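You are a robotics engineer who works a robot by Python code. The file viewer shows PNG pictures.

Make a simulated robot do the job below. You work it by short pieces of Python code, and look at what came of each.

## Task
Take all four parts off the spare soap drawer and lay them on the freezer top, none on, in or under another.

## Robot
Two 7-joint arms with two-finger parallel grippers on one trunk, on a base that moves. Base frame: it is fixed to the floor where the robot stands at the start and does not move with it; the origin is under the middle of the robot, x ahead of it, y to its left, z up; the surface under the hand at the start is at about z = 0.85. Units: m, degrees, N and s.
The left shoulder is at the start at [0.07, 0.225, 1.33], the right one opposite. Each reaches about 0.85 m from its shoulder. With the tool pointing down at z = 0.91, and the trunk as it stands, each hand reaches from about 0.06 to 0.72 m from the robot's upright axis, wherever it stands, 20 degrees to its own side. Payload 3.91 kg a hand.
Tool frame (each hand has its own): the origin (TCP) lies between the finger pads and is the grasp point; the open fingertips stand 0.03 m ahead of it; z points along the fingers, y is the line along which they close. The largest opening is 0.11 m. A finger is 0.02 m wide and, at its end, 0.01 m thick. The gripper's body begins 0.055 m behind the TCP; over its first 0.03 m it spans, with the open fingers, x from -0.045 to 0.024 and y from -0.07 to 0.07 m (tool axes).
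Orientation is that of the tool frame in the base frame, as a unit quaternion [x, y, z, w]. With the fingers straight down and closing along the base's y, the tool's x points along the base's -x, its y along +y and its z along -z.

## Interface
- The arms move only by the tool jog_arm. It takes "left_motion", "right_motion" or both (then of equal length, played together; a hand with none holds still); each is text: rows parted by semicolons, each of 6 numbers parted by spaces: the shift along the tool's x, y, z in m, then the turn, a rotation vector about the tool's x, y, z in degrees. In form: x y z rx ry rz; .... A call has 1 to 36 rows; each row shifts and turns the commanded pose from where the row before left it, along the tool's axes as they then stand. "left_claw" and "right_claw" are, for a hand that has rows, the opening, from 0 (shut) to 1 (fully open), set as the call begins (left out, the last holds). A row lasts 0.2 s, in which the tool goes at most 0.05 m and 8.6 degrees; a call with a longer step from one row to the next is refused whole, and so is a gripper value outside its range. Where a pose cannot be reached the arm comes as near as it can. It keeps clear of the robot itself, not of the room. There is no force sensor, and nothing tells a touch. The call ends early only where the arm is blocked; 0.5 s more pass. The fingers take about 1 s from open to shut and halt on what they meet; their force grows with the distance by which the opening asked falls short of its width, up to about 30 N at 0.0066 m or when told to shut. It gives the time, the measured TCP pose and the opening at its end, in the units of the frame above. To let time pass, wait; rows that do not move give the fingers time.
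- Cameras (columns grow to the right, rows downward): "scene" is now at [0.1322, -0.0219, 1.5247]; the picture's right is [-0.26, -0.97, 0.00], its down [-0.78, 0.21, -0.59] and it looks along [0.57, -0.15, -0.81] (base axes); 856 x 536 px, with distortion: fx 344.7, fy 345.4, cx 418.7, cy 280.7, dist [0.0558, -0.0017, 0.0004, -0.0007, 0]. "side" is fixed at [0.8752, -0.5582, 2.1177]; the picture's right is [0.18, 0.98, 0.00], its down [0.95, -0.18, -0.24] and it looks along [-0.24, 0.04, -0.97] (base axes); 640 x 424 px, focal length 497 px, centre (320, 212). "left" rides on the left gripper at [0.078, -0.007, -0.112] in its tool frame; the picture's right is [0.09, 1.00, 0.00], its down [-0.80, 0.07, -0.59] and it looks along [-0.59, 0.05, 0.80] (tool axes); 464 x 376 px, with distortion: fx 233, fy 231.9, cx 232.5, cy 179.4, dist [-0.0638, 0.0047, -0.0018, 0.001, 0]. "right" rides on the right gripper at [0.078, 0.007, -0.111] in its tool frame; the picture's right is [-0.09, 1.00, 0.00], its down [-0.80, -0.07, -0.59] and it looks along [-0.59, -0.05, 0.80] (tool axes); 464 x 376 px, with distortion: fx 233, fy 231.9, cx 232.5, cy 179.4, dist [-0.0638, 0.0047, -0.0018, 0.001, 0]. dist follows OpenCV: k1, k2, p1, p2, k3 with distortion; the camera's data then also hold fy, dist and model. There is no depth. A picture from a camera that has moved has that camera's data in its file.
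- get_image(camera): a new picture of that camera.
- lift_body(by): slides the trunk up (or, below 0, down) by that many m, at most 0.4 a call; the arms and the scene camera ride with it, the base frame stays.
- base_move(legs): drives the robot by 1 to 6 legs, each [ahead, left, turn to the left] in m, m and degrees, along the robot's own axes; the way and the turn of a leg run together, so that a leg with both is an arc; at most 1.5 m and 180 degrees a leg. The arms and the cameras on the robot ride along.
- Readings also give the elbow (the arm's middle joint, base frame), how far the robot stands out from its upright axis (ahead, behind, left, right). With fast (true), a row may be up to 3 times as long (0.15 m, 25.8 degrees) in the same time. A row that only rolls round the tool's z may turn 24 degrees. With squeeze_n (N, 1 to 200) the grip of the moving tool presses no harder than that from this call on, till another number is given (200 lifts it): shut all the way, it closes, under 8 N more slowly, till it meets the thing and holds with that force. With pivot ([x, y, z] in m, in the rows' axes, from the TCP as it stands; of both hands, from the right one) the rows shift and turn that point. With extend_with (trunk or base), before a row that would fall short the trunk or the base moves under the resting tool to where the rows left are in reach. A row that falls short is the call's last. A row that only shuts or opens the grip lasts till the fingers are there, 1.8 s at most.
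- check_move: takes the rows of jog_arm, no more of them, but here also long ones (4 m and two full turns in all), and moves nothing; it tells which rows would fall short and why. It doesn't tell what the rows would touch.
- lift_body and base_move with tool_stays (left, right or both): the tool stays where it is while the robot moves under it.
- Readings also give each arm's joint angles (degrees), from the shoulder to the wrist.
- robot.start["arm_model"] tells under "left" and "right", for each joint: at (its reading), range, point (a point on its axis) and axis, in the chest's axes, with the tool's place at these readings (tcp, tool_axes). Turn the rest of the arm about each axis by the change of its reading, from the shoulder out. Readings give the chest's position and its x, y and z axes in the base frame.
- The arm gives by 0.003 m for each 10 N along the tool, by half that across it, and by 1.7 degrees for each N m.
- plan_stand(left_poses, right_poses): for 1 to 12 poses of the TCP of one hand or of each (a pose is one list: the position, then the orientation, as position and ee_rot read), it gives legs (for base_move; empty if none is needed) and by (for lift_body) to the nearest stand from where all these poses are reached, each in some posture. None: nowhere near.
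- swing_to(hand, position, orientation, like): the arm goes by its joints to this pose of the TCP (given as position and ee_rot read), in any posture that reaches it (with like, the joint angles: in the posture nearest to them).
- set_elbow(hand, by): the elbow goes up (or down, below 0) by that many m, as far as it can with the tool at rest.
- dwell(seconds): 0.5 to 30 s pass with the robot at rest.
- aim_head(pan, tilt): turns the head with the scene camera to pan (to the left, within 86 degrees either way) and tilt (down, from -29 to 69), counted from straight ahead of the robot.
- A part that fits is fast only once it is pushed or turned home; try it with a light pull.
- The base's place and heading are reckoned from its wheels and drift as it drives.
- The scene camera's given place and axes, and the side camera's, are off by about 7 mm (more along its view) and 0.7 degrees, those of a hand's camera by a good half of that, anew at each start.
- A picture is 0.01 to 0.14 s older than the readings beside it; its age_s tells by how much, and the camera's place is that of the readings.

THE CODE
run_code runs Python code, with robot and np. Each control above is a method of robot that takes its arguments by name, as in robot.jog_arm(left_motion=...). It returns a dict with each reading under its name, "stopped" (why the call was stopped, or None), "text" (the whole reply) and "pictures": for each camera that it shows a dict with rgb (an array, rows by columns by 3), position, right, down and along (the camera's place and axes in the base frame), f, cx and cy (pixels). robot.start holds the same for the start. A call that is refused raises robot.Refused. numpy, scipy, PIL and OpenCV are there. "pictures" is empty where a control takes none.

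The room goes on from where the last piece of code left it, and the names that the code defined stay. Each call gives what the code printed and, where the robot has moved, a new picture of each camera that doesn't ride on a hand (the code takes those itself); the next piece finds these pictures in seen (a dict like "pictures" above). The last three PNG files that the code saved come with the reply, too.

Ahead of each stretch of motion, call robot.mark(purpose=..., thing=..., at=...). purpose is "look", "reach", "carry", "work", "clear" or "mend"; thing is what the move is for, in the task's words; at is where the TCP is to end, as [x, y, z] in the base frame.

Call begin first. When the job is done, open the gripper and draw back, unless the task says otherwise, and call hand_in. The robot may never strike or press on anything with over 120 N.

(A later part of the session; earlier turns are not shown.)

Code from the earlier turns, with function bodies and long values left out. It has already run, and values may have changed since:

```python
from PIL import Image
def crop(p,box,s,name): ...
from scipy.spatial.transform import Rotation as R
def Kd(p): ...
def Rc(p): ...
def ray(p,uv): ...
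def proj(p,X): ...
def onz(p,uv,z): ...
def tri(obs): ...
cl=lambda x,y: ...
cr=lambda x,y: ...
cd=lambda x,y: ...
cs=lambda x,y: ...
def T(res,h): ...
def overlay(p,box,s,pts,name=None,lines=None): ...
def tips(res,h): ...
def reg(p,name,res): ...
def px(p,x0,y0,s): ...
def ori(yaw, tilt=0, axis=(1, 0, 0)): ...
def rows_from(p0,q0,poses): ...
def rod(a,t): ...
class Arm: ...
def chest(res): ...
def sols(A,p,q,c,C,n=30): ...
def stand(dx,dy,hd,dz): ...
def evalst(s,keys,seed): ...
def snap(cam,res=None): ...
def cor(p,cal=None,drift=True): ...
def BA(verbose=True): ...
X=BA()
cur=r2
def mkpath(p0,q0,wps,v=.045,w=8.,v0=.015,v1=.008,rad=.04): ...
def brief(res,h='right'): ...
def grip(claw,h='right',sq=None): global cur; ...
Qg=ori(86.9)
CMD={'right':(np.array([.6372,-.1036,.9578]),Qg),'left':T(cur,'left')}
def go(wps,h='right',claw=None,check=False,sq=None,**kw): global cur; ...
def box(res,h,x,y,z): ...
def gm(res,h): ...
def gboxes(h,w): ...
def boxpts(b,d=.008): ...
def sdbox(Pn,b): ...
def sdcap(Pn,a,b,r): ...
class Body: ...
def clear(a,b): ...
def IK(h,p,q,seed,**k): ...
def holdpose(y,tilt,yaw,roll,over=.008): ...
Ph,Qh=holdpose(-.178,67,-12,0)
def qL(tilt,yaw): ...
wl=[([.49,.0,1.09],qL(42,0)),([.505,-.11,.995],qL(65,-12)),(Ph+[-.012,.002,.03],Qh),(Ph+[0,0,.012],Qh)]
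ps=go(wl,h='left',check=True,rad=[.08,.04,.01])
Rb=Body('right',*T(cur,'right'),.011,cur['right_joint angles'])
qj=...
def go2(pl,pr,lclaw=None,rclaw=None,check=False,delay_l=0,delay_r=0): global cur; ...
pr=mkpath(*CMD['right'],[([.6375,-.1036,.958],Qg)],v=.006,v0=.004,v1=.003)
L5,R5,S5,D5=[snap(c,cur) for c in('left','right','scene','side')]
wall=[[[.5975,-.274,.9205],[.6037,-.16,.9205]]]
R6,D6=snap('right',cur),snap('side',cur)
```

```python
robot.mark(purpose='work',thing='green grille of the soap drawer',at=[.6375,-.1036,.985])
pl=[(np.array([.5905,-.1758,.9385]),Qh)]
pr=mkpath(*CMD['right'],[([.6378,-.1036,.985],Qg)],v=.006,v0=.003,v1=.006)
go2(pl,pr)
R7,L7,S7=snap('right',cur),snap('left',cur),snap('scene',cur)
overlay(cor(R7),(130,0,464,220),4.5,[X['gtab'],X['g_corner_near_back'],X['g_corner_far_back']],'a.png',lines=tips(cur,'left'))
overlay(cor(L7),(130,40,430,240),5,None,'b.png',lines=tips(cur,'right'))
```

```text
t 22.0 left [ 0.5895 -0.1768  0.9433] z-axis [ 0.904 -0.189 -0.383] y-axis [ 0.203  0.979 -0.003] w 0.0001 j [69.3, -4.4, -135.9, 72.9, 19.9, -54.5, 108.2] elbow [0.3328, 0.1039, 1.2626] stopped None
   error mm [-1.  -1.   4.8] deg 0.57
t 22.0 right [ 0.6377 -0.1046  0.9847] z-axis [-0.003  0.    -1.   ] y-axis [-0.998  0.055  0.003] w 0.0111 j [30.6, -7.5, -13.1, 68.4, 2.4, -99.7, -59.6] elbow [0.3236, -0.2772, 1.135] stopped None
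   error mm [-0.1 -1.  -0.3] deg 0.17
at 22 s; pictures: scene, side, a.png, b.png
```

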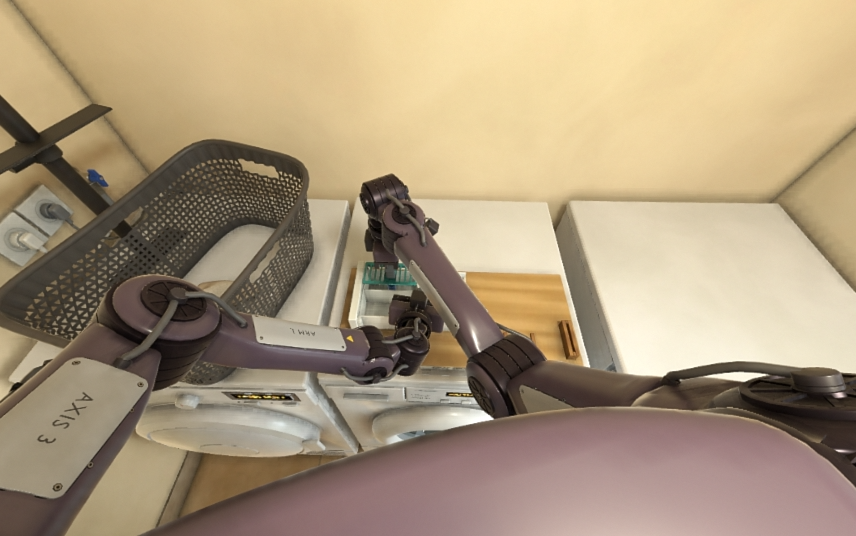

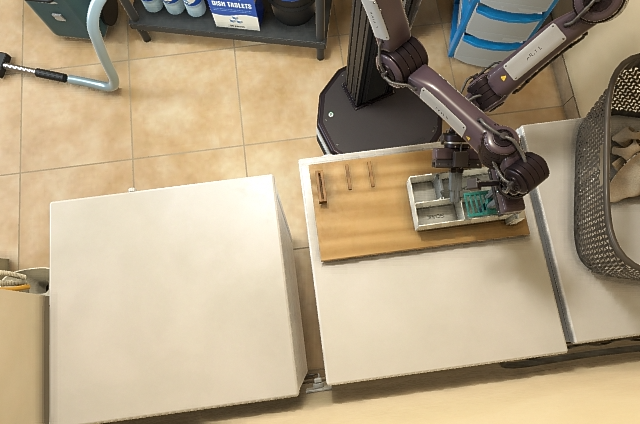

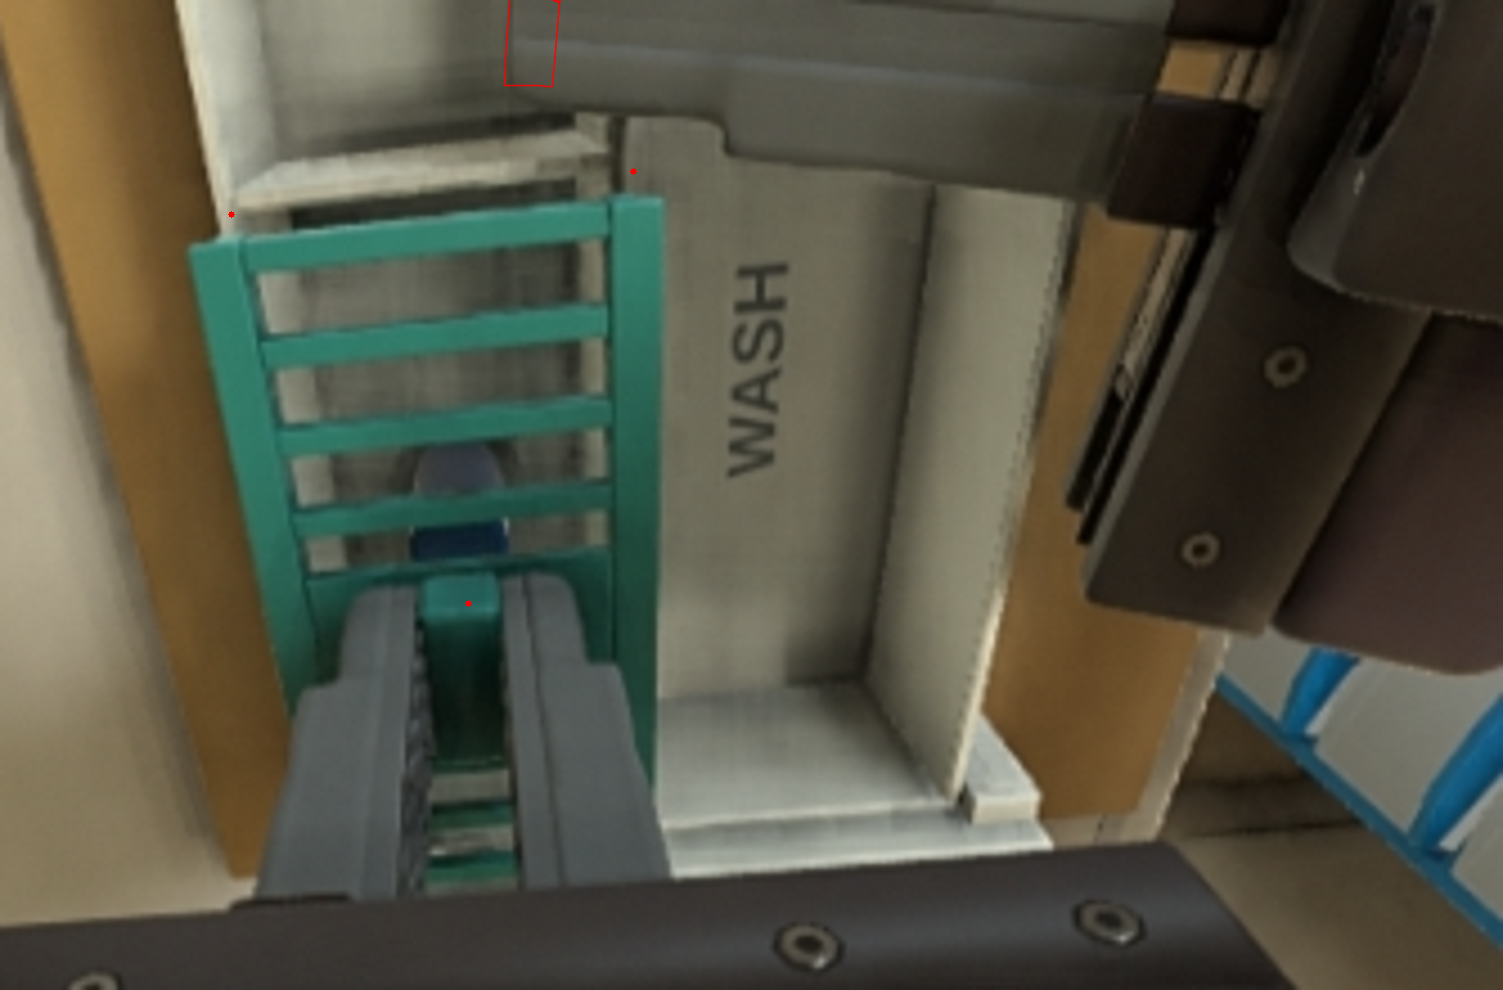

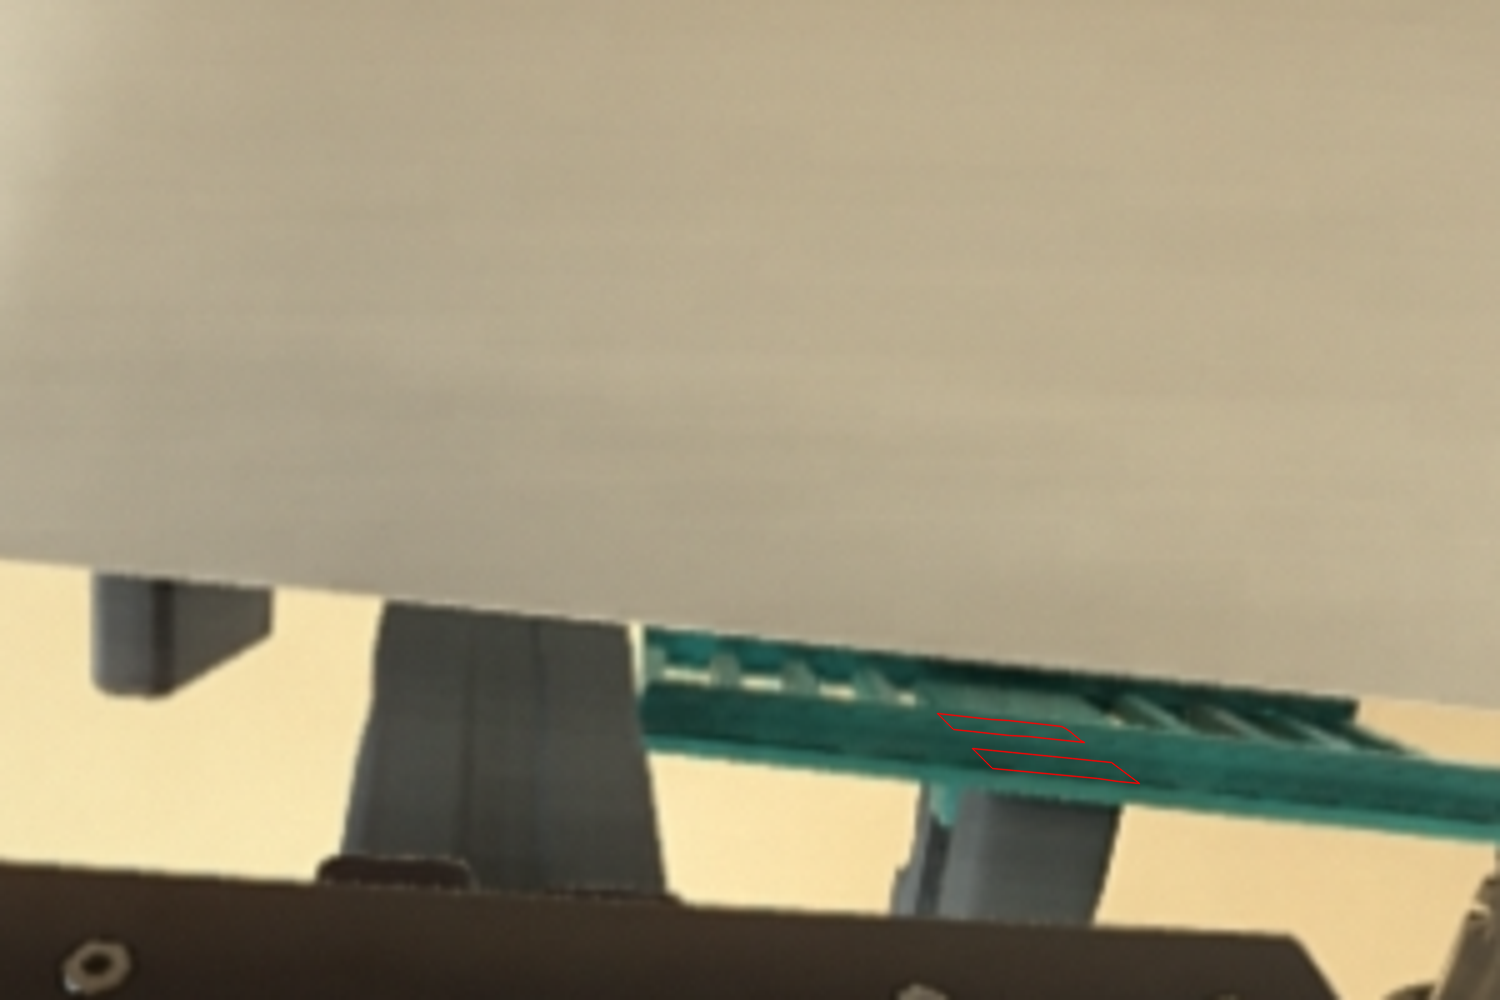

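```python
def onx(p,uv,x):
    o,v=ray(p,uv); return o+v*(x-o[0])/v[0]
a=px(L7,130,40,5); Lc7=cor(L7)
print('near top',onx(Lc7,a(1000,795)[1],.608),'near skirt bottom',onx(Lc7,a(1000,720)[1],.6115),'far skirt bottom',onx(Lc7,a(1355,703)[1],.665))
def sim(ps,h='right',w=.011,other=True):
    qj=np.array(cur[h+'_joint angles']); o='left' if h=='right' else 'right'; Ob=Body(o,*T(cur,o),cur[o+'_width'],cur[o+'_joint angles']); c,C=chest(cur)
    for i,(p,q) in enumerate(ps):
        qj,e,m,Pp=IK(h,p,q,qj,it=14,cen=.1); b=Body(h,p,q,w,qj)
        if i%2==0 or i==len(ps)-1: print(i,p.round(3),qj.round(0),round(e,3),'clear',int(1000*clear(b,Ob)),'low',b.pts[:,2].min().round(3),'elbow',(C@Pp[3]+c).round(2))
wg=[([.645,-.105,1.03],Qg),([.65,-.30,1.02],Qg),([.57,-.60,.985],ori(80)),([.485,-.80,.96],ori(87)),([.485,-.80,.92],ori(87))]
ps=go(wg,check=True,rad=[.025,.1,.1,.03]); sim(ps)
print(robot.check_move(right_motion=rows_from(*CMD['right'],wg+[([.485,-.80,.87],ori(87))]))['text'])
```

```text
near top [ 0.608  -0.1158  0.9547] near skirt bottom [ 0.6115 -0.1165  0.9458] far skirt bottom [ 0.665  -0.0453  0.9476]
21 rows: every row is in reach
0 [ 0.64  -0.104  1.   ] [  33.   -8.  -13.   68.    2. -101.  -60.] 0.0 clear 57 low 0.97 elbow [ 0.33 -0.28  1.14]
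2 [ 0.646 -0.152  1.028] [  31.   -5.   -9.   75.    2. -107.  -64.] 0.0 clear 54 low 0.998 elbow [ 0.33 -0.29  1.13]
4 [ 0.647 -0.241  1.023] [  25.    0.   -0.   83.    1. -108.  -73.] 0.0 clear 65 low 0.993 elbow [ 0.31 -0.33  1.12]
6 [ 0.639 -0.33   1.016] [  20.    3.   10.   88.   -1. -109.  -81.] 0.0 clear 125 low 0.986 elbow [ 0.29 -0.35  1.11]
8 [ 0.619 -0.417  1.006] [  16.    6.   21.   92.   -2. -109.  -90.] 0.0 clear 167 low 0.976 elbow [ 0.27 -0.37  1.1 ]
10 [ 0.596 -0.503  0.996] [  14.    8.   33.   92.   -4. -108.  -98.] 0.0 clear 186 low 0.966 elbow [ 0.27 -0.39  1.1 ]
12 [ 0.57  -0.588  0.986] [  14.   11.   45.   88.   -8. -105. -105.] 0.0 clear 203 low 0.956 elbow [ 0.27 -0.41  1.1 ]
14 [ 0.54  -0.671  0.976] [  14.   16.   56.   81.  -13. -103. -112.] 0.0 clear 228 low 0.946 elbow [ 0.27 -0.44  1.11]
16 [ 0.505 -0.753  0.966] [  14.   25.   66.   70.  -21.  -98. -118.] 0.0 clear 269 low 0.936 elbow [ 0.27 -0.48  1.13]
18 [ 0.485 -0.8    0.941] [  12.   32.   69.   57.  -27.  -91. -118.] 0.0 clear 308 low 0.911 elbow [ 0.27 -0.52  1.14]
20 [ 0.485 -0.8    0.92 ] [  11.   34.   68.   52.  -31.  -87. -113.] 0.0 clear 317 low 0.89 elbow [ 0.27 -0.53  1.15]
every row is in reach
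at 22 s; pictures: scene, side
```

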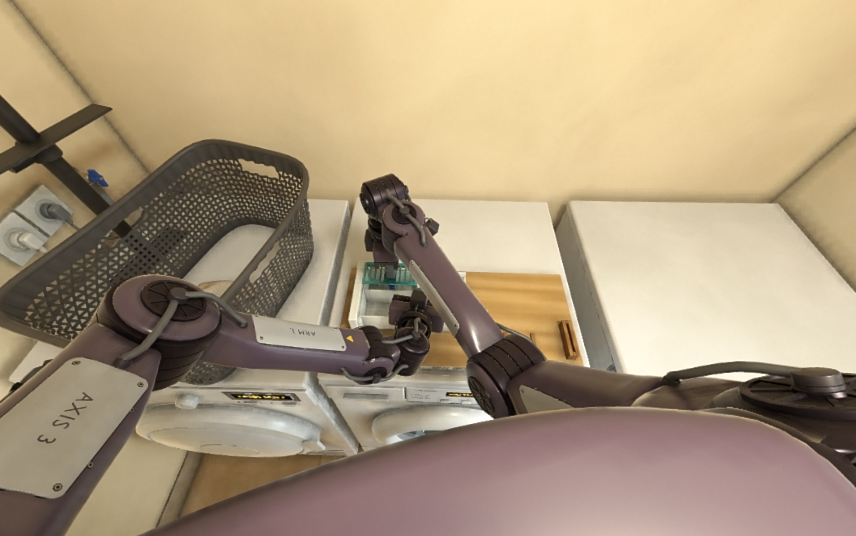

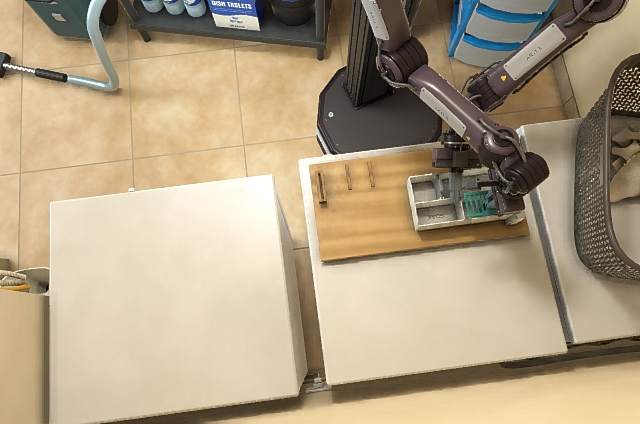

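```python
robot.mark(purpose='carry',thing='green grille of the soap drawer',at=[.485,-.80,.88])
wg[-1]=([.485,-.80,.91],ori(87))
go(wg,rad=[.025,.1,.1,.03]); brief(cur,'left')
R8,S8,D8,L8=[snap(c,cur) for c in('right','scene','side','left')]
crop(R8,(0,0,464,260),3.4,'a.png')
Image.fromarray(np.hstack([overlay(cor(S8),(335,245,485,345),6,None),overlay(cor(D8),(400,140,550,240),6,None)])).save('b.png')
```

```text
t 27.3 right [ 0.4849 -0.7987  0.9104] z-axis [-0.004 -0.001 -1.   ] y-axis [-0.998  0.055  0.004] w 0.0111 j [10.8, 31.6, 67.6, 54.0, -21.8, -86.8, -121.6] elbow [0.2654, -0.5193, 1.1394] stopped None
   error mm [-0.1  1.3  0.4] deg 0.3
t 27.3 left [ 0.5895 -0.1769  0.9433] z-axis [ 0.903 -0.187 -0.386] y-axis [ 0.202  0.979 -0.002] w 0.0001 j [69.4, -4.2, -136.0, 73.0, 20.0, -54.4, 108.3] elbow [0.3304, 0.1051, 1.2648] stopped None
at 27 s; pictures: scene, side, a.png, b.png
```

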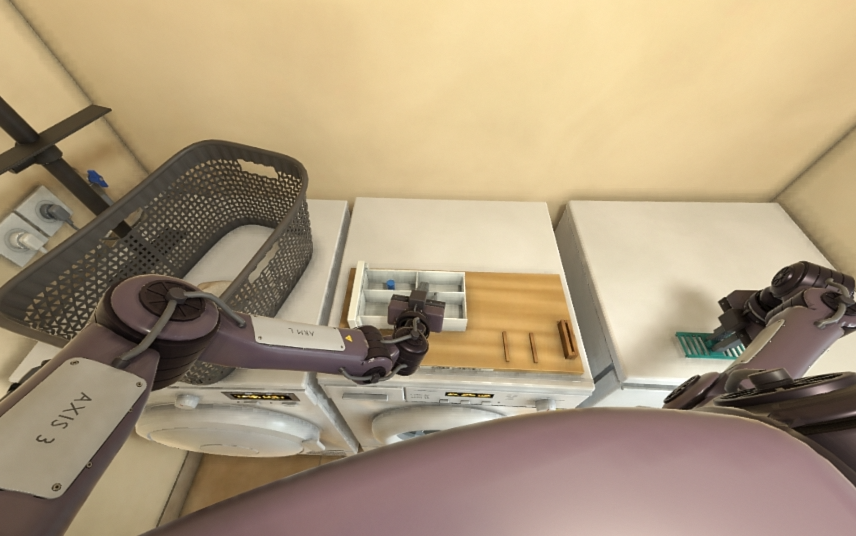

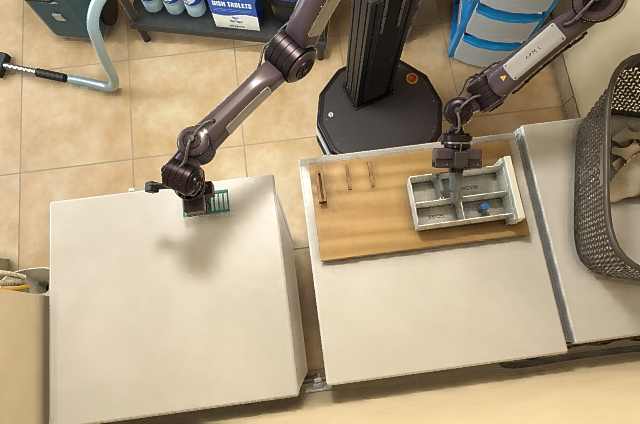

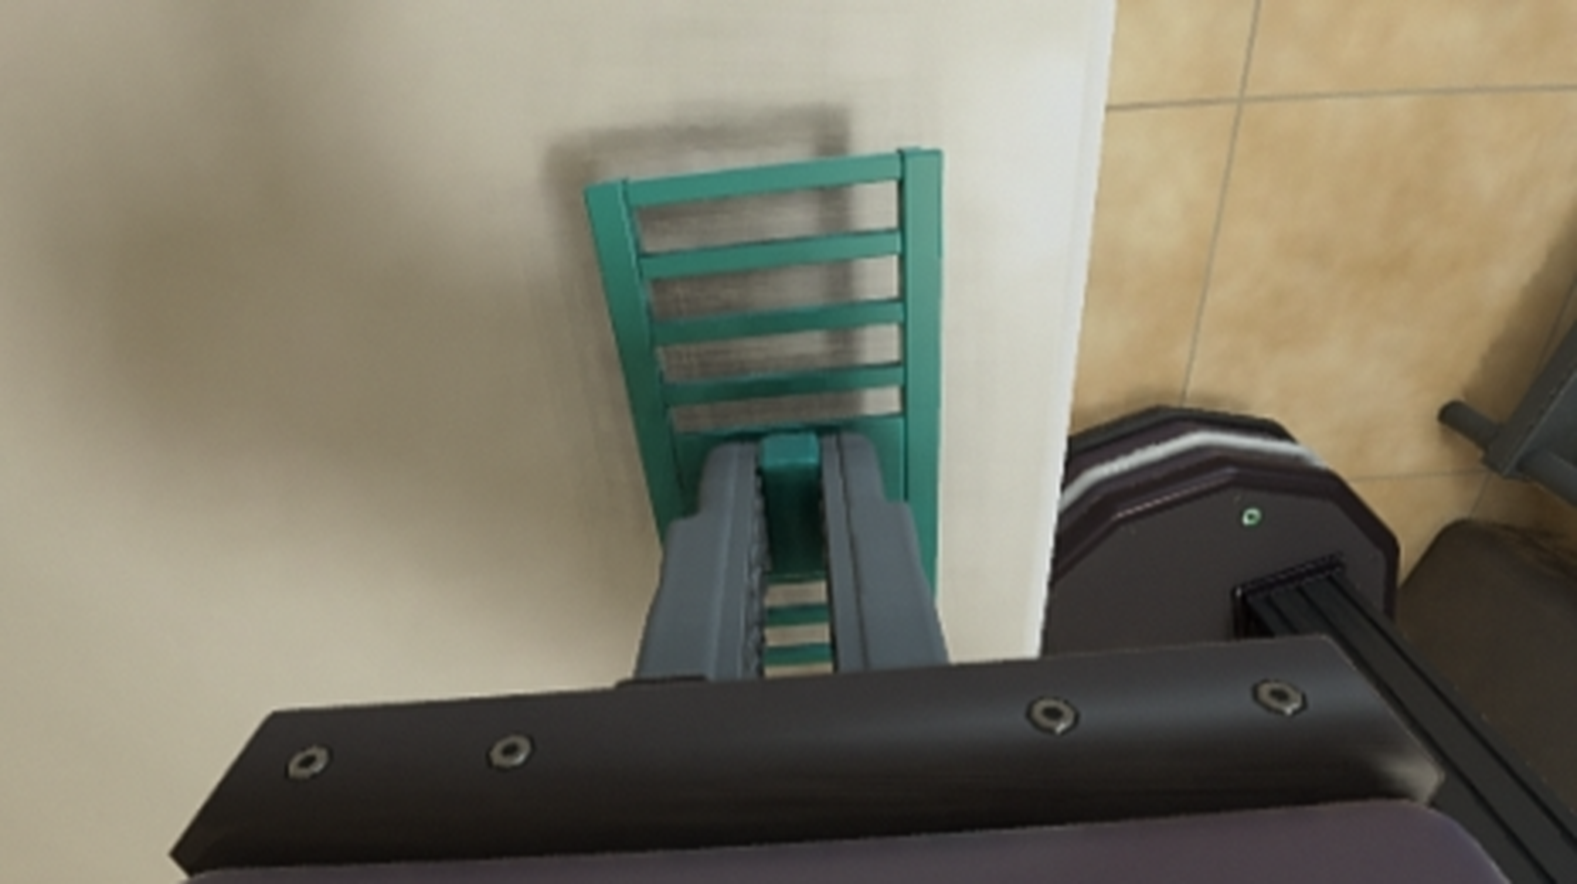

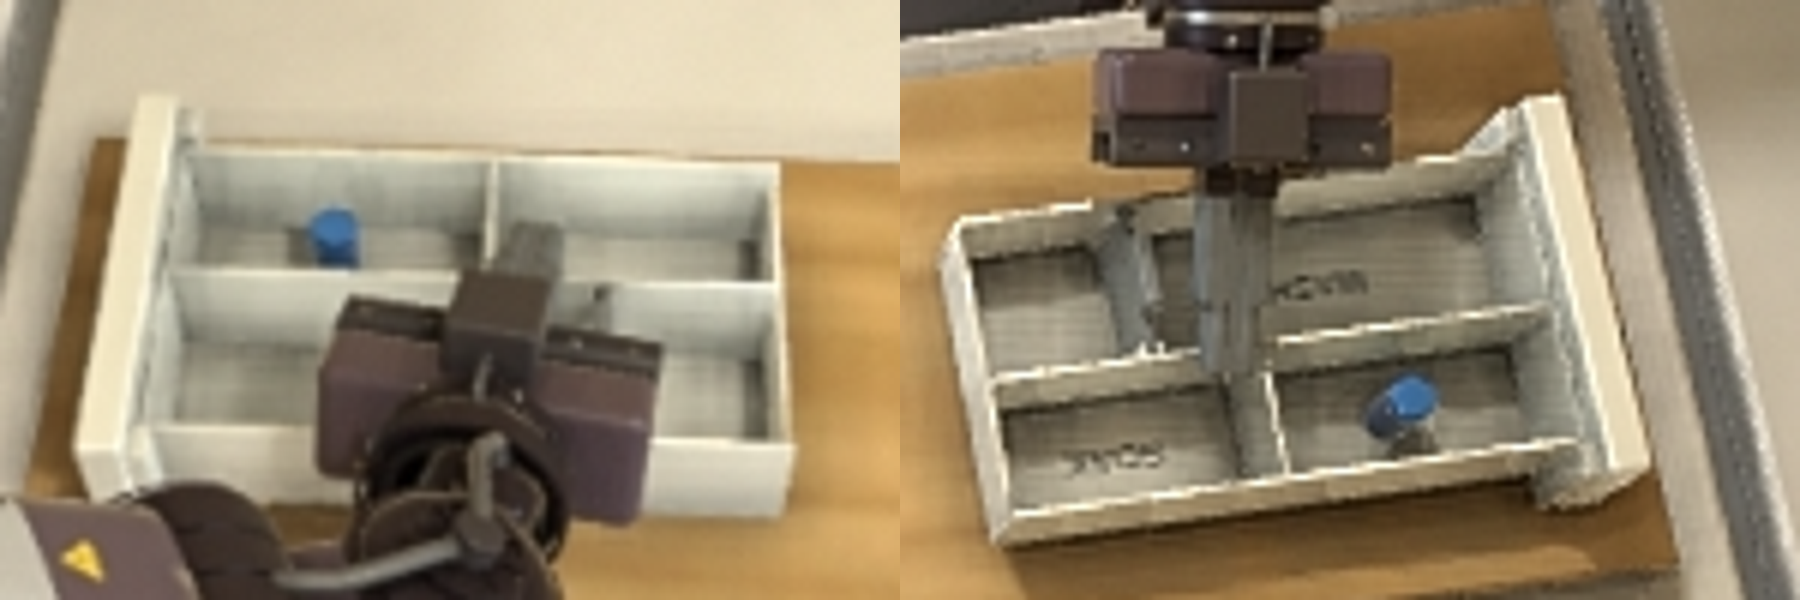

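```python
a=px(R8,0,0,3.4); Rc8=cor(R8); Sc8=cor(S8); Dc8=cor(D8)
for z in(.825,.835,.845,.855):
    A,B=onz(Rc8,a(548,140)[1],z),onz(Rc8,a(850,105)[1],z)
    print(z,'shadow w',round(np.linalg.norm(A-B),4),'edge R',onz(Rc8,a(1045,620)[1],z),'edge D',onz(Dc8,(245,177),z),'edge S',onz(Sc8,(655,379),z))
for z in(.875,.88,.885): print(z,np.linalg.norm(onz(Rc8,a(586,187)[1],z)-onz(Rc8,a(943,149)[1],z)))
overlay(Sc8,(590,310,760,410),8,None,'a.png',lines=[[[.432,-.62,z],[.422,-.8,z]] for z in(.83,.85)])
a=px(S8,335,245,6); b=px(D8,400,140,6)
print('cap top',tri([(Sc8,a(335,224)[1]),(Dc8,b(1412-900,396)[1])]))
print('panel',tri([(Sc8,a(140,96)[1]),(Dc8,b(1648-900,462)[1])]),'back far',tri([(Sc8,a(779,164)[1]),(Dc8,b(1006-900,546)[1])]))
```

```text
0.825 shadow w 0.0666 edge R [ 0.4162 -0.7107  0.825 ] edge D [ 0.4168 -0.6906  0.825 ] edge S [ 0.427  -0.6846  0.825 ]
0.835 shadow w 0.0633 edge R [ 0.4192 -0.7188  0.835 ] edge D [ 0.4203 -0.6897  0.835 ] edge S [ 0.4235 -0.6777  0.835 ]
0.845 shadow w 0.0599 edge R [ 0.4223 -0.7269  0.845 ] edge D [ 0.4238 -0.6887  0.845 ] edge S [ 0.4201 -0.6707  0.845 ]
0.855 shadow w 0.0566 edge R [ 0.4253 -0.735   0.855 ] edge D [ 0.4274 -0.6878  0.855 ] edge S [ 0.4166 -0.6638  0.855 ]
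0.875 0.060322915969244474
0.88 0.058301299969045504
0.885 0.056279683968846535
cap top (array([ 0.6359, -0.1026,  0.9136]), [array([0.2, 0.1]), array([0.2, 0. ])])
panel (array([ 0.6851, -0.0244,  0.935 ]), [array([0., 0.]), array([ 0., -0.])]) back far (array([ 0.6656, -0.2825,  0.9085]), [array([0.4, 0.2]), array([0.4, 0.1])])
at 27 s; pictures: a.png
```

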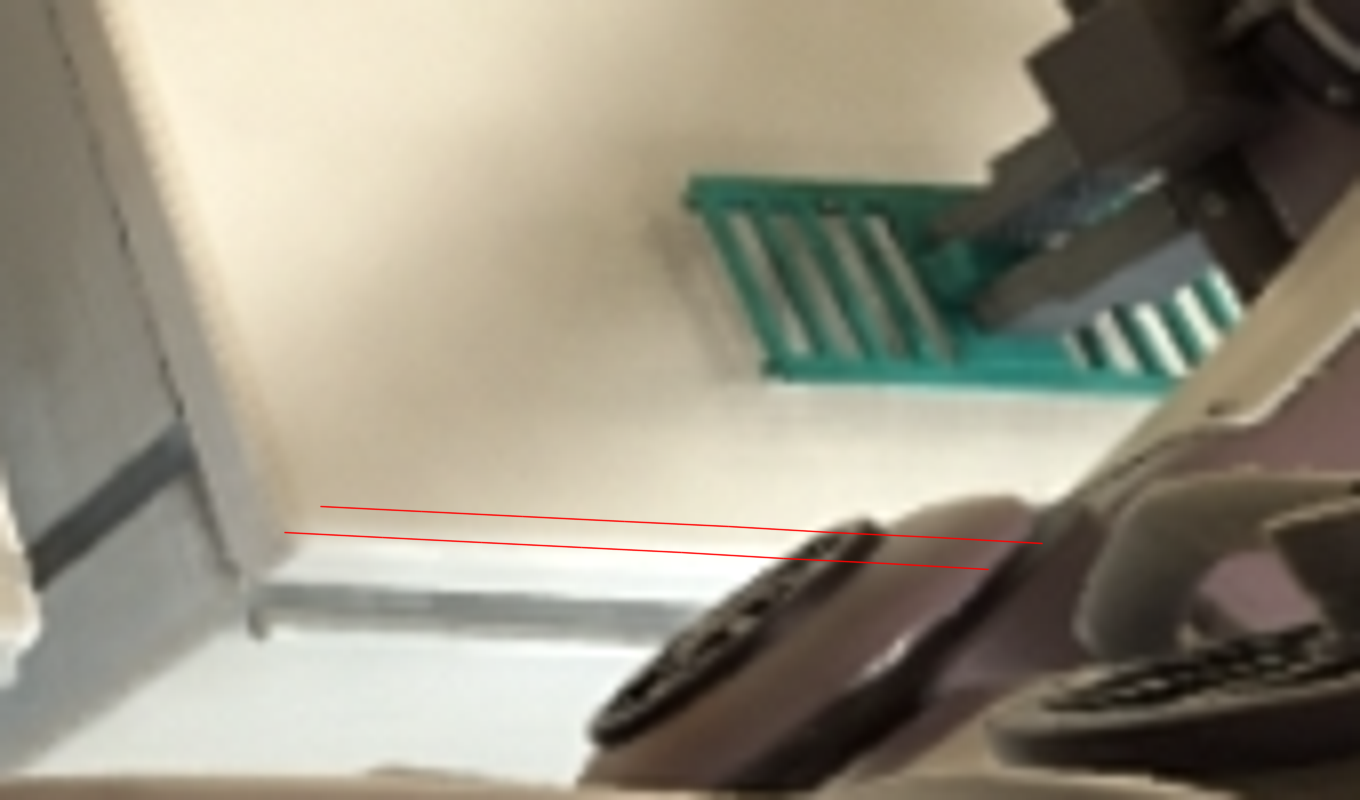

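```python
go([([.485,-.80,.884],ori(87))],v=.01,v0=.008,v1=.003)
R9=snap('right',cur); S9=snap('scene',cur)
Image.fromarray(np.hstack([overlay(R9,(130,10,340,210),4,None),overlay(S9,(650,295,750,395),8,None)])).save('a.png')
```

```text
t 28.6 right [ 0.4833 -0.8007  0.8836] z-axis [-0.001 -0.001 -1.   ] y-axis [-0.998  0.055  0.001] w 0.0111 j [11.1, 32.1, 65.9, 49.0, -15.4, -82.3, -126.8] elbow [0.2694, -0.5172, 1.1426] stopped None
   error mm [-1.7 -0.7 -0.4] deg 0.2
at 29 s; pictures: scene, side, a.png
```

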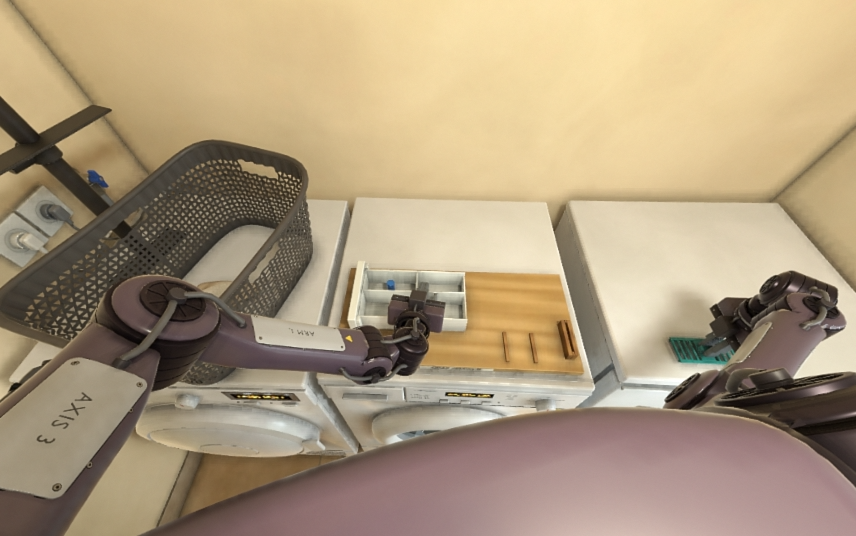

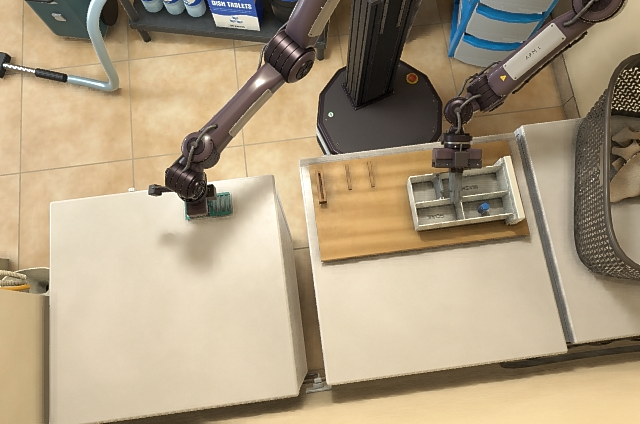

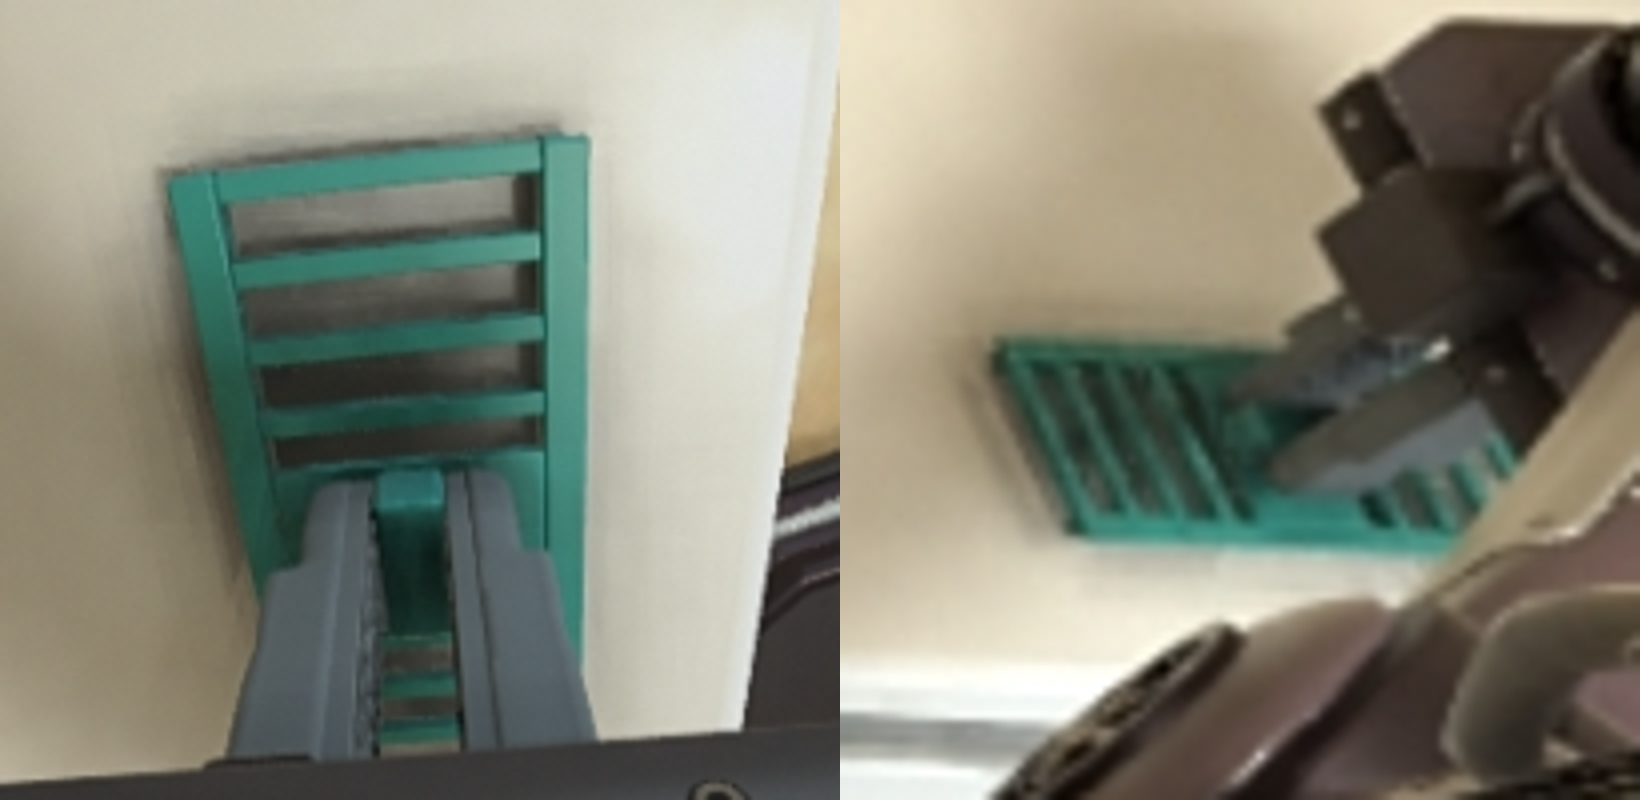

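```python
Rc9=cor(R9); a=px(R8,0,0,3.4); b=px(R9,130,10,4)
for h in np.arange(.83,.85,.003):
    o=[]
    for cam,zt,g,s in[(Rc8,.9104-.033,a(943,149),a(848,108)),(Rc9,.8836-.033,b(590,136),b(562,124))]:
        G=onz(cam,g[1],zt); Sx=onz(cam,s[1],h); o.append((Sx-G)[:2]/(zt-h))
    print(round(h,3),o)
for z in(.83,.84,.85): print(z,onz(Rc8,a(1100,150)[1],z),onz(Rc8,a(1043,620)[1],z),onz(Rc9,b(835,130)[1],z),onz(Rc9,b(745,710)[1],z))
crop(R9,(230,20,300,80),14,'a.png')
```

```text
0.83 [array([ 0.2477, -0.1031]), array([0.0463, 0.0066])]
0.833 [array([ 0.2688, -0.1145]), array([ 0.0777, -0.0102])]
0.836 [array([ 0.293 , -0.1276]), array([ 0.1221, -0.034 ])]
0.839 [array([ 0.3209, -0.1427]), array([ 0.1894, -0.07  ])]
0.842 [array([ 0.3535, -0.1604]), array([ 0.3036, -0.1312])]
0.845 [array([ 0.3922, -0.1814]), array([ 0.5402, -0.2579])]
0.848 [array([ 0.4388, -0.2066]), array([ 1.3228, -0.6771])]
0.83 [ 0.4104 -0.8439  0.83  ] [ 0.4183 -0.7148  0.83  ] [ 0.4081 -0.8488  0.83  ] [ 0.4157 -0.7302  0.83  ]
0.84 [ 0.4139 -0.8454  0.84  ] [ 0.4213 -0.7229  0.84  ] [ 0.4121 -0.8503  0.84  ] [ 0.4193 -0.7387  0.84  ]
0.85 [ 0.4173 -0.8468  0.85  ] [ 0.4243 -0.731   0.85  ] [ 0.4161 -0.8517  0.85  ] [ 0.4228 -0.7472  0.85  ]
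at 29 s; pictures: a.png
```

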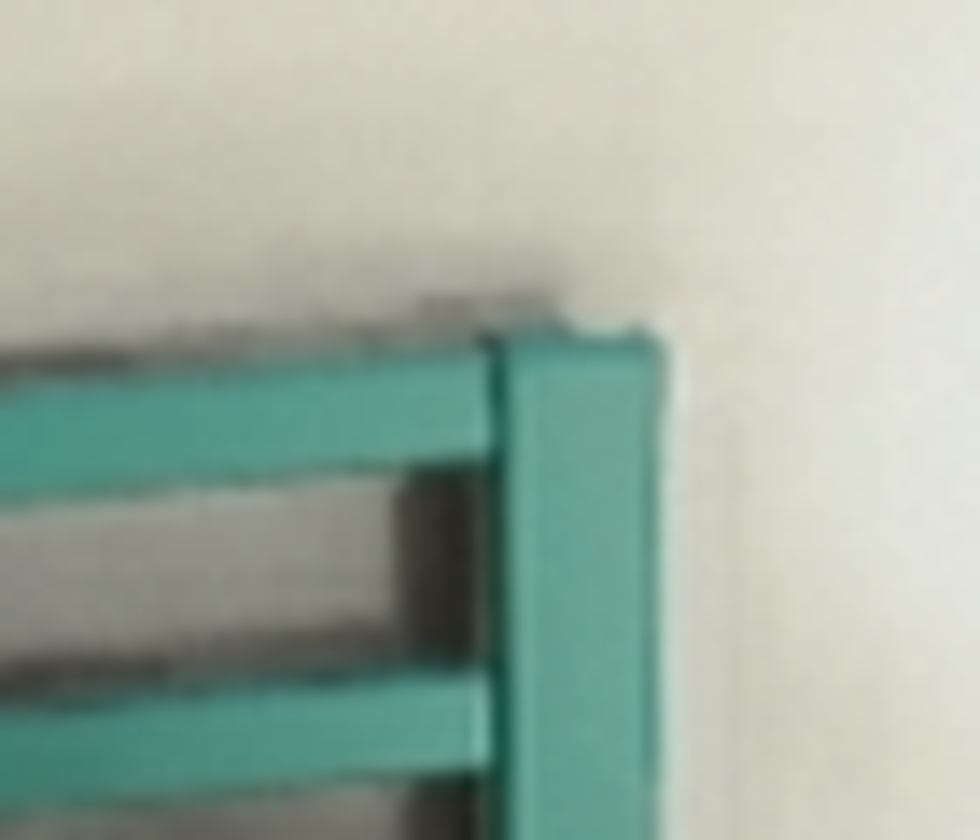

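```python
go([([.485,-.80,.880],ori(87))],v=.003,v0=.003,v1=.002)
R10=snap('right',cur); crop(R10,(130,10,340,210),4,'a.png')
# plan the way back to the cap
capp=np.array([.636,-.1025,.9136])
for yaw in(-3,42,87):
    p=np.array([.636,-.1025,.925]); qq,e,m,_=IK('right',p,ori(yaw),[30,-7,-13,60,3,-90,-60+87-yaw]); b=Body('right',p,ori(yaw),.03,qq)
    print(yaw,qq.round(0),clear(b,Body('left',*T(cur,'left'),0,cur['left_joint angles'])))
```

```text
t 29.1 right [ 0.4833 -0.8007  0.8836] z-axis [-0.001 -0.001 -1.   ] y-axis [-0.998  0.055  0.001] w 0.0111 j [11.2, 32.4, 65.8, 48.3, -15.4, -82.0, -126.8] elbow [0.266, -0.5185, 1.1449] stopped None
   error mm [-1.7 -0.7  3.6] deg 0.2
-3 [ 32.  -7. -11.  56. -13. -89.  44.] 0.029804616249032623
42 [ 32.  -7. -11.  56. -13. -89.  -1.] 0.014732639504769452
87 [ 33.  -7. -11.  56. -15. -89. -45.] 0.01943434263275911
at 29 s; pictures: scene, side, a.png
```

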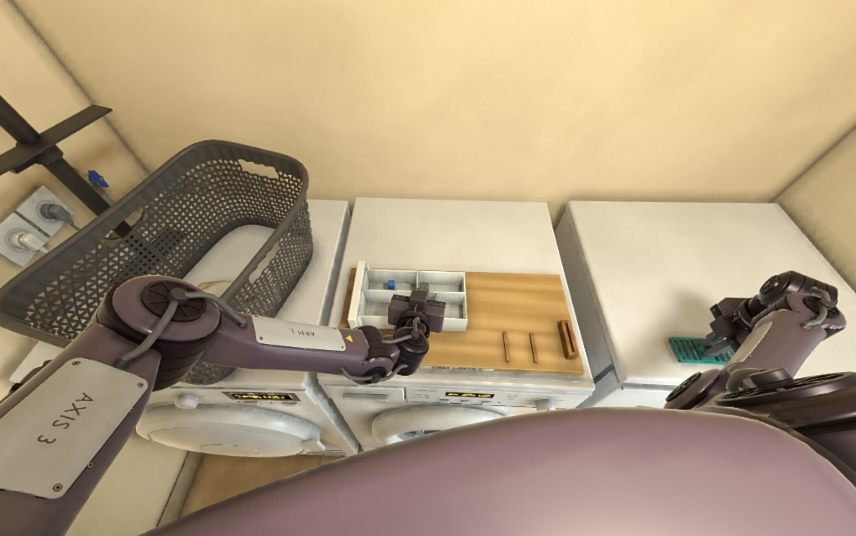

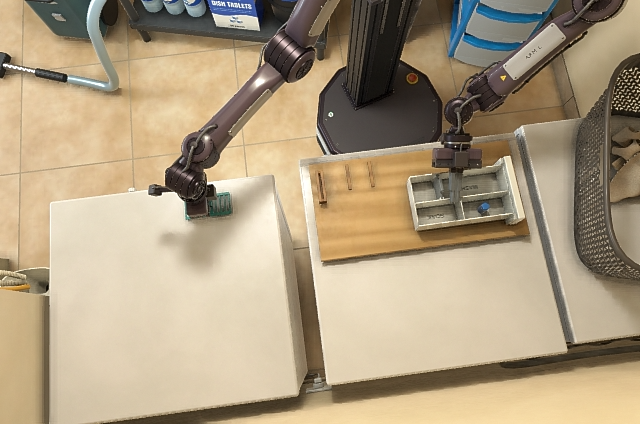

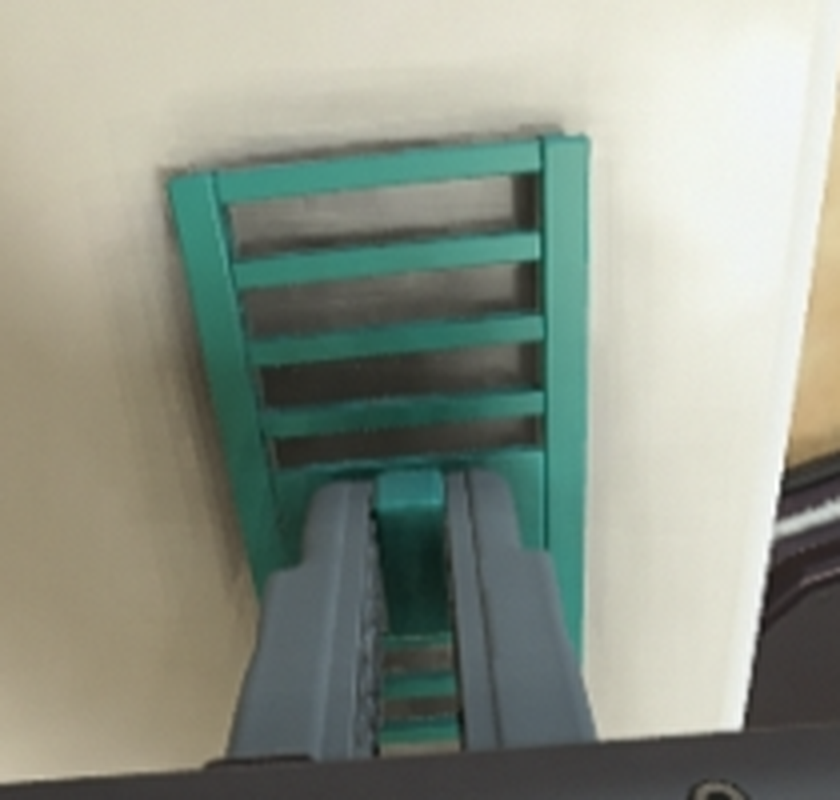

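```python
def run(ps,h='right',claw=None):
    global cur
    a={h+'_motion':rows_from(*CMD[h],ps)}
    if claw is not None: a[h+'_claw']=claw
    cur=robot.jog_arm(**a); CMD[h]=ps[-1]; brief(cur,h)
    print('   error mm',((T(cur,h)[0]-ps[-1][0])*1000).round(1),'deg',round(np.degrees((T(cur,h)[1].inv()*ps[-1][1]).magnitude()),2))
    extra=[x for x in cur['text'].split('\n') if x.split(':')[0] not in cur]
    if extra: print(extra)
robot.mark(purpose='clear',thing='green grille of the soap drawer',at=[.485,-.80,.884])
run([(np.array([.4845,-.80,.8835]),ori(87))]*2,claw=.38)
Qc=ori(-3)
wc=[([.49,-.79,.96],ori(85)),([.58,-.58,1.0],ori(50)),([.645,-.28,1.025],ori(5)),([.640,-.1025,1.02],Qc),([.636,-.1025,.985],Qc)]
ps=go(wc,check=True,rad=[.04,.1,.1,.03]); sim(ps,w=.042)
```

```text
t 30.0 right [ 0.483  -0.801   0.8836] z-axis [-0.001 -0.001 -1.   ] y-axis [-0.998  0.055  0.001] w 0.0417 j [11.1, 32.2, 65.9, 48.8, -15.6, -82.2, -126.8] elbow [0.266, -0.5185, 1.1449] stopped None
   error mm [-1.5 -1.   0.1] deg 0.2
22 rows: every row is in reach
0 [ 0.486 -0.798  0.898] [  11.   33.   66.   50.  -19.  -84. -123.] 0.0 clear 311 low 0.868 elbow [ 0.27 -0.52  1.15]
2 [ 0.496 -0.777  0.957] [  13.   28.   68.   64.  -25.  -96. -114.] 0.0 clear 288 low 0.927 elbow [ 0.27 -0.5   1.14]
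4 [ 0.529 -0.7    0.977] [  15.   19.   60.   78.  -20. -102.  -98.] 0.0 clear 241 low 0.947 elbow [ 0.27 -0.45  1.12]
6 [ 0.561 -0.621  0.991] [  15.   13.   50.   86.  -12. -106.  -82.] 0.0 clear 212 low 0.961 elbow [ 0.27 -0.42  1.11]
8 [ 0.587 -0.539  1.003] [  14.   10.   37.   91.   -3. -108.  -64.] 0.0 clear 196 low 0.973 elbow [ 0.27 -0.4   1.1 ]
10 [ 0.607 -0.455  1.01 ] [  14.    8.   23.   93.    5. -109.  -46.] 0.0 clear 186 low 0.98 elbow [ 0.27 -0.39  1.1 ]
12 [ 0.625 -0.371  1.017] [  17.    8.   10.   91.   12. -110.  -27.] 0.0 clear 136 low 0.987 elbow [ 0.28 -0.38  1.1 ]
14 [ 0.639 -0.286  1.022] [  22.    6.   -2.   86.   18. -110.  -10.] 0.0 clear 80 low 0.992 elbow [ 0.3  -0.36  1.11]
16 [ 0.643 -0.199  1.023] [  28.    1.  -12.   79.   22. -108.    2.] 0.0 clear 51 low 0.993 elbow [ 0.32 -0.33  1.13]
18 [ 0.64  -0.119  1.019] [  34.   -5.  -19.   69.   24. -104.   11.] 0.0 clear 49 low 0.989 elbow [ 0.33 -0.29  1.14]
20 [ 0.637 -0.102  0.993] [  33.   -8.  -19.   65.   25. -100.   13.] 0.0 clear 40 low 0.963 elbow [ 0.33 -0.28  1.15]
21 [ 0.636 -0.102  0.985] [ 33.  -8. -18.  64.  24. -99.  13.] 0.0 clear 38 low 0.955 elbow [ 0.33 -0.28  1.14]
at 30 s; pictures: scene, side
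```

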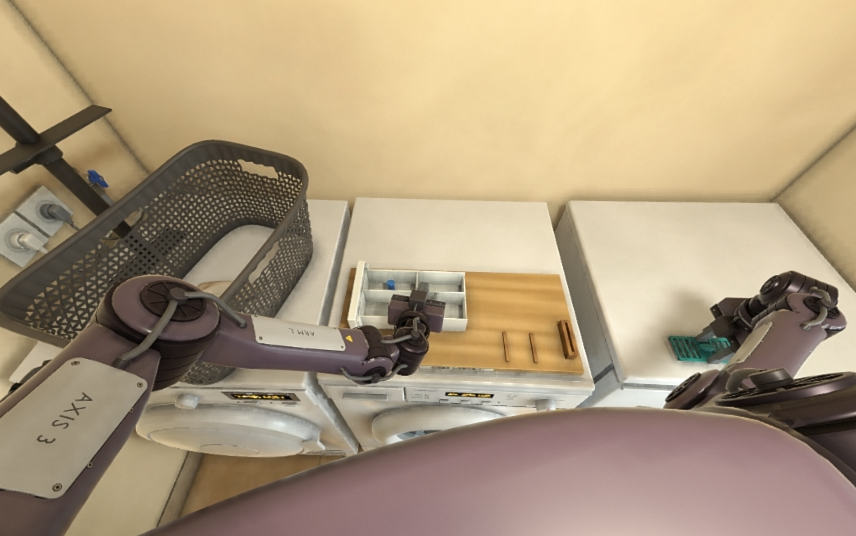

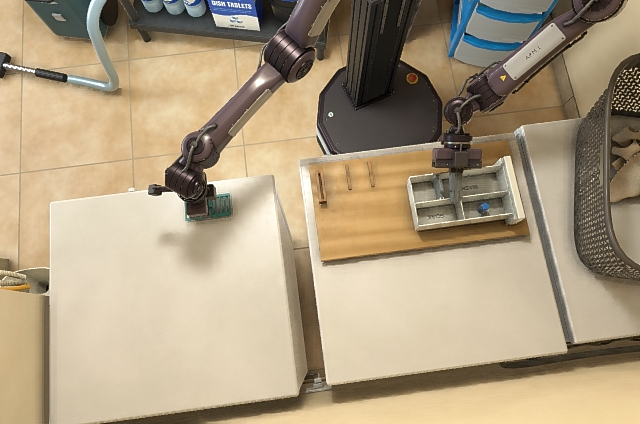

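```python
robot.mark(purpose='reach',thing='blue siphon cap of the soap drawer',at=[.636,-.1025,.924])
go(wc,rad=[.04,.1,.1,.03]); brief(cur,'left')
R11=snap('right',cur)
def circ(c,r): return [[c[0]+r*np.cos(t),c[1]+r*np.sin(t),c[2]] for t in np.linspace(0,2*np.pi,17)]
overlay(cor(R11),(90,0,380,220),5,[capp,X['panel_near_in'],X['panel_far_in'],X['panel_near_out'],X['panel_far_out']],'a.png',lines=[circ(capp,.008)])
```

```text
t 38.3 right [ 0.6368 -0.1009  0.9844] z-axis [ 0.  0. -1.] y-axis [0.056 0.998 0.   ] w 0.042 j [82.4, 9.4, -105.1, 51.8, -72.4, 3.8, 151.6] elbow [0.4612, -0.3177, 1.3351] stopped None
   error mm [ 0.8  1.6 -0.6] deg 0.21
t 38.3 left [ 0.59   -0.1769  0.9431] z-axis [ 0.903 -0.191 -0.386] y-axis [ 0.206  0.979 -0.004] w 0.0001 j [69.4, -4.4, -135.9, 73.0, 19.9, -54.6, 108.2] elbow [0.3323, 0.1036, 1.2632] stopped None
at 38 s; pictures: scene, side, a.png
```

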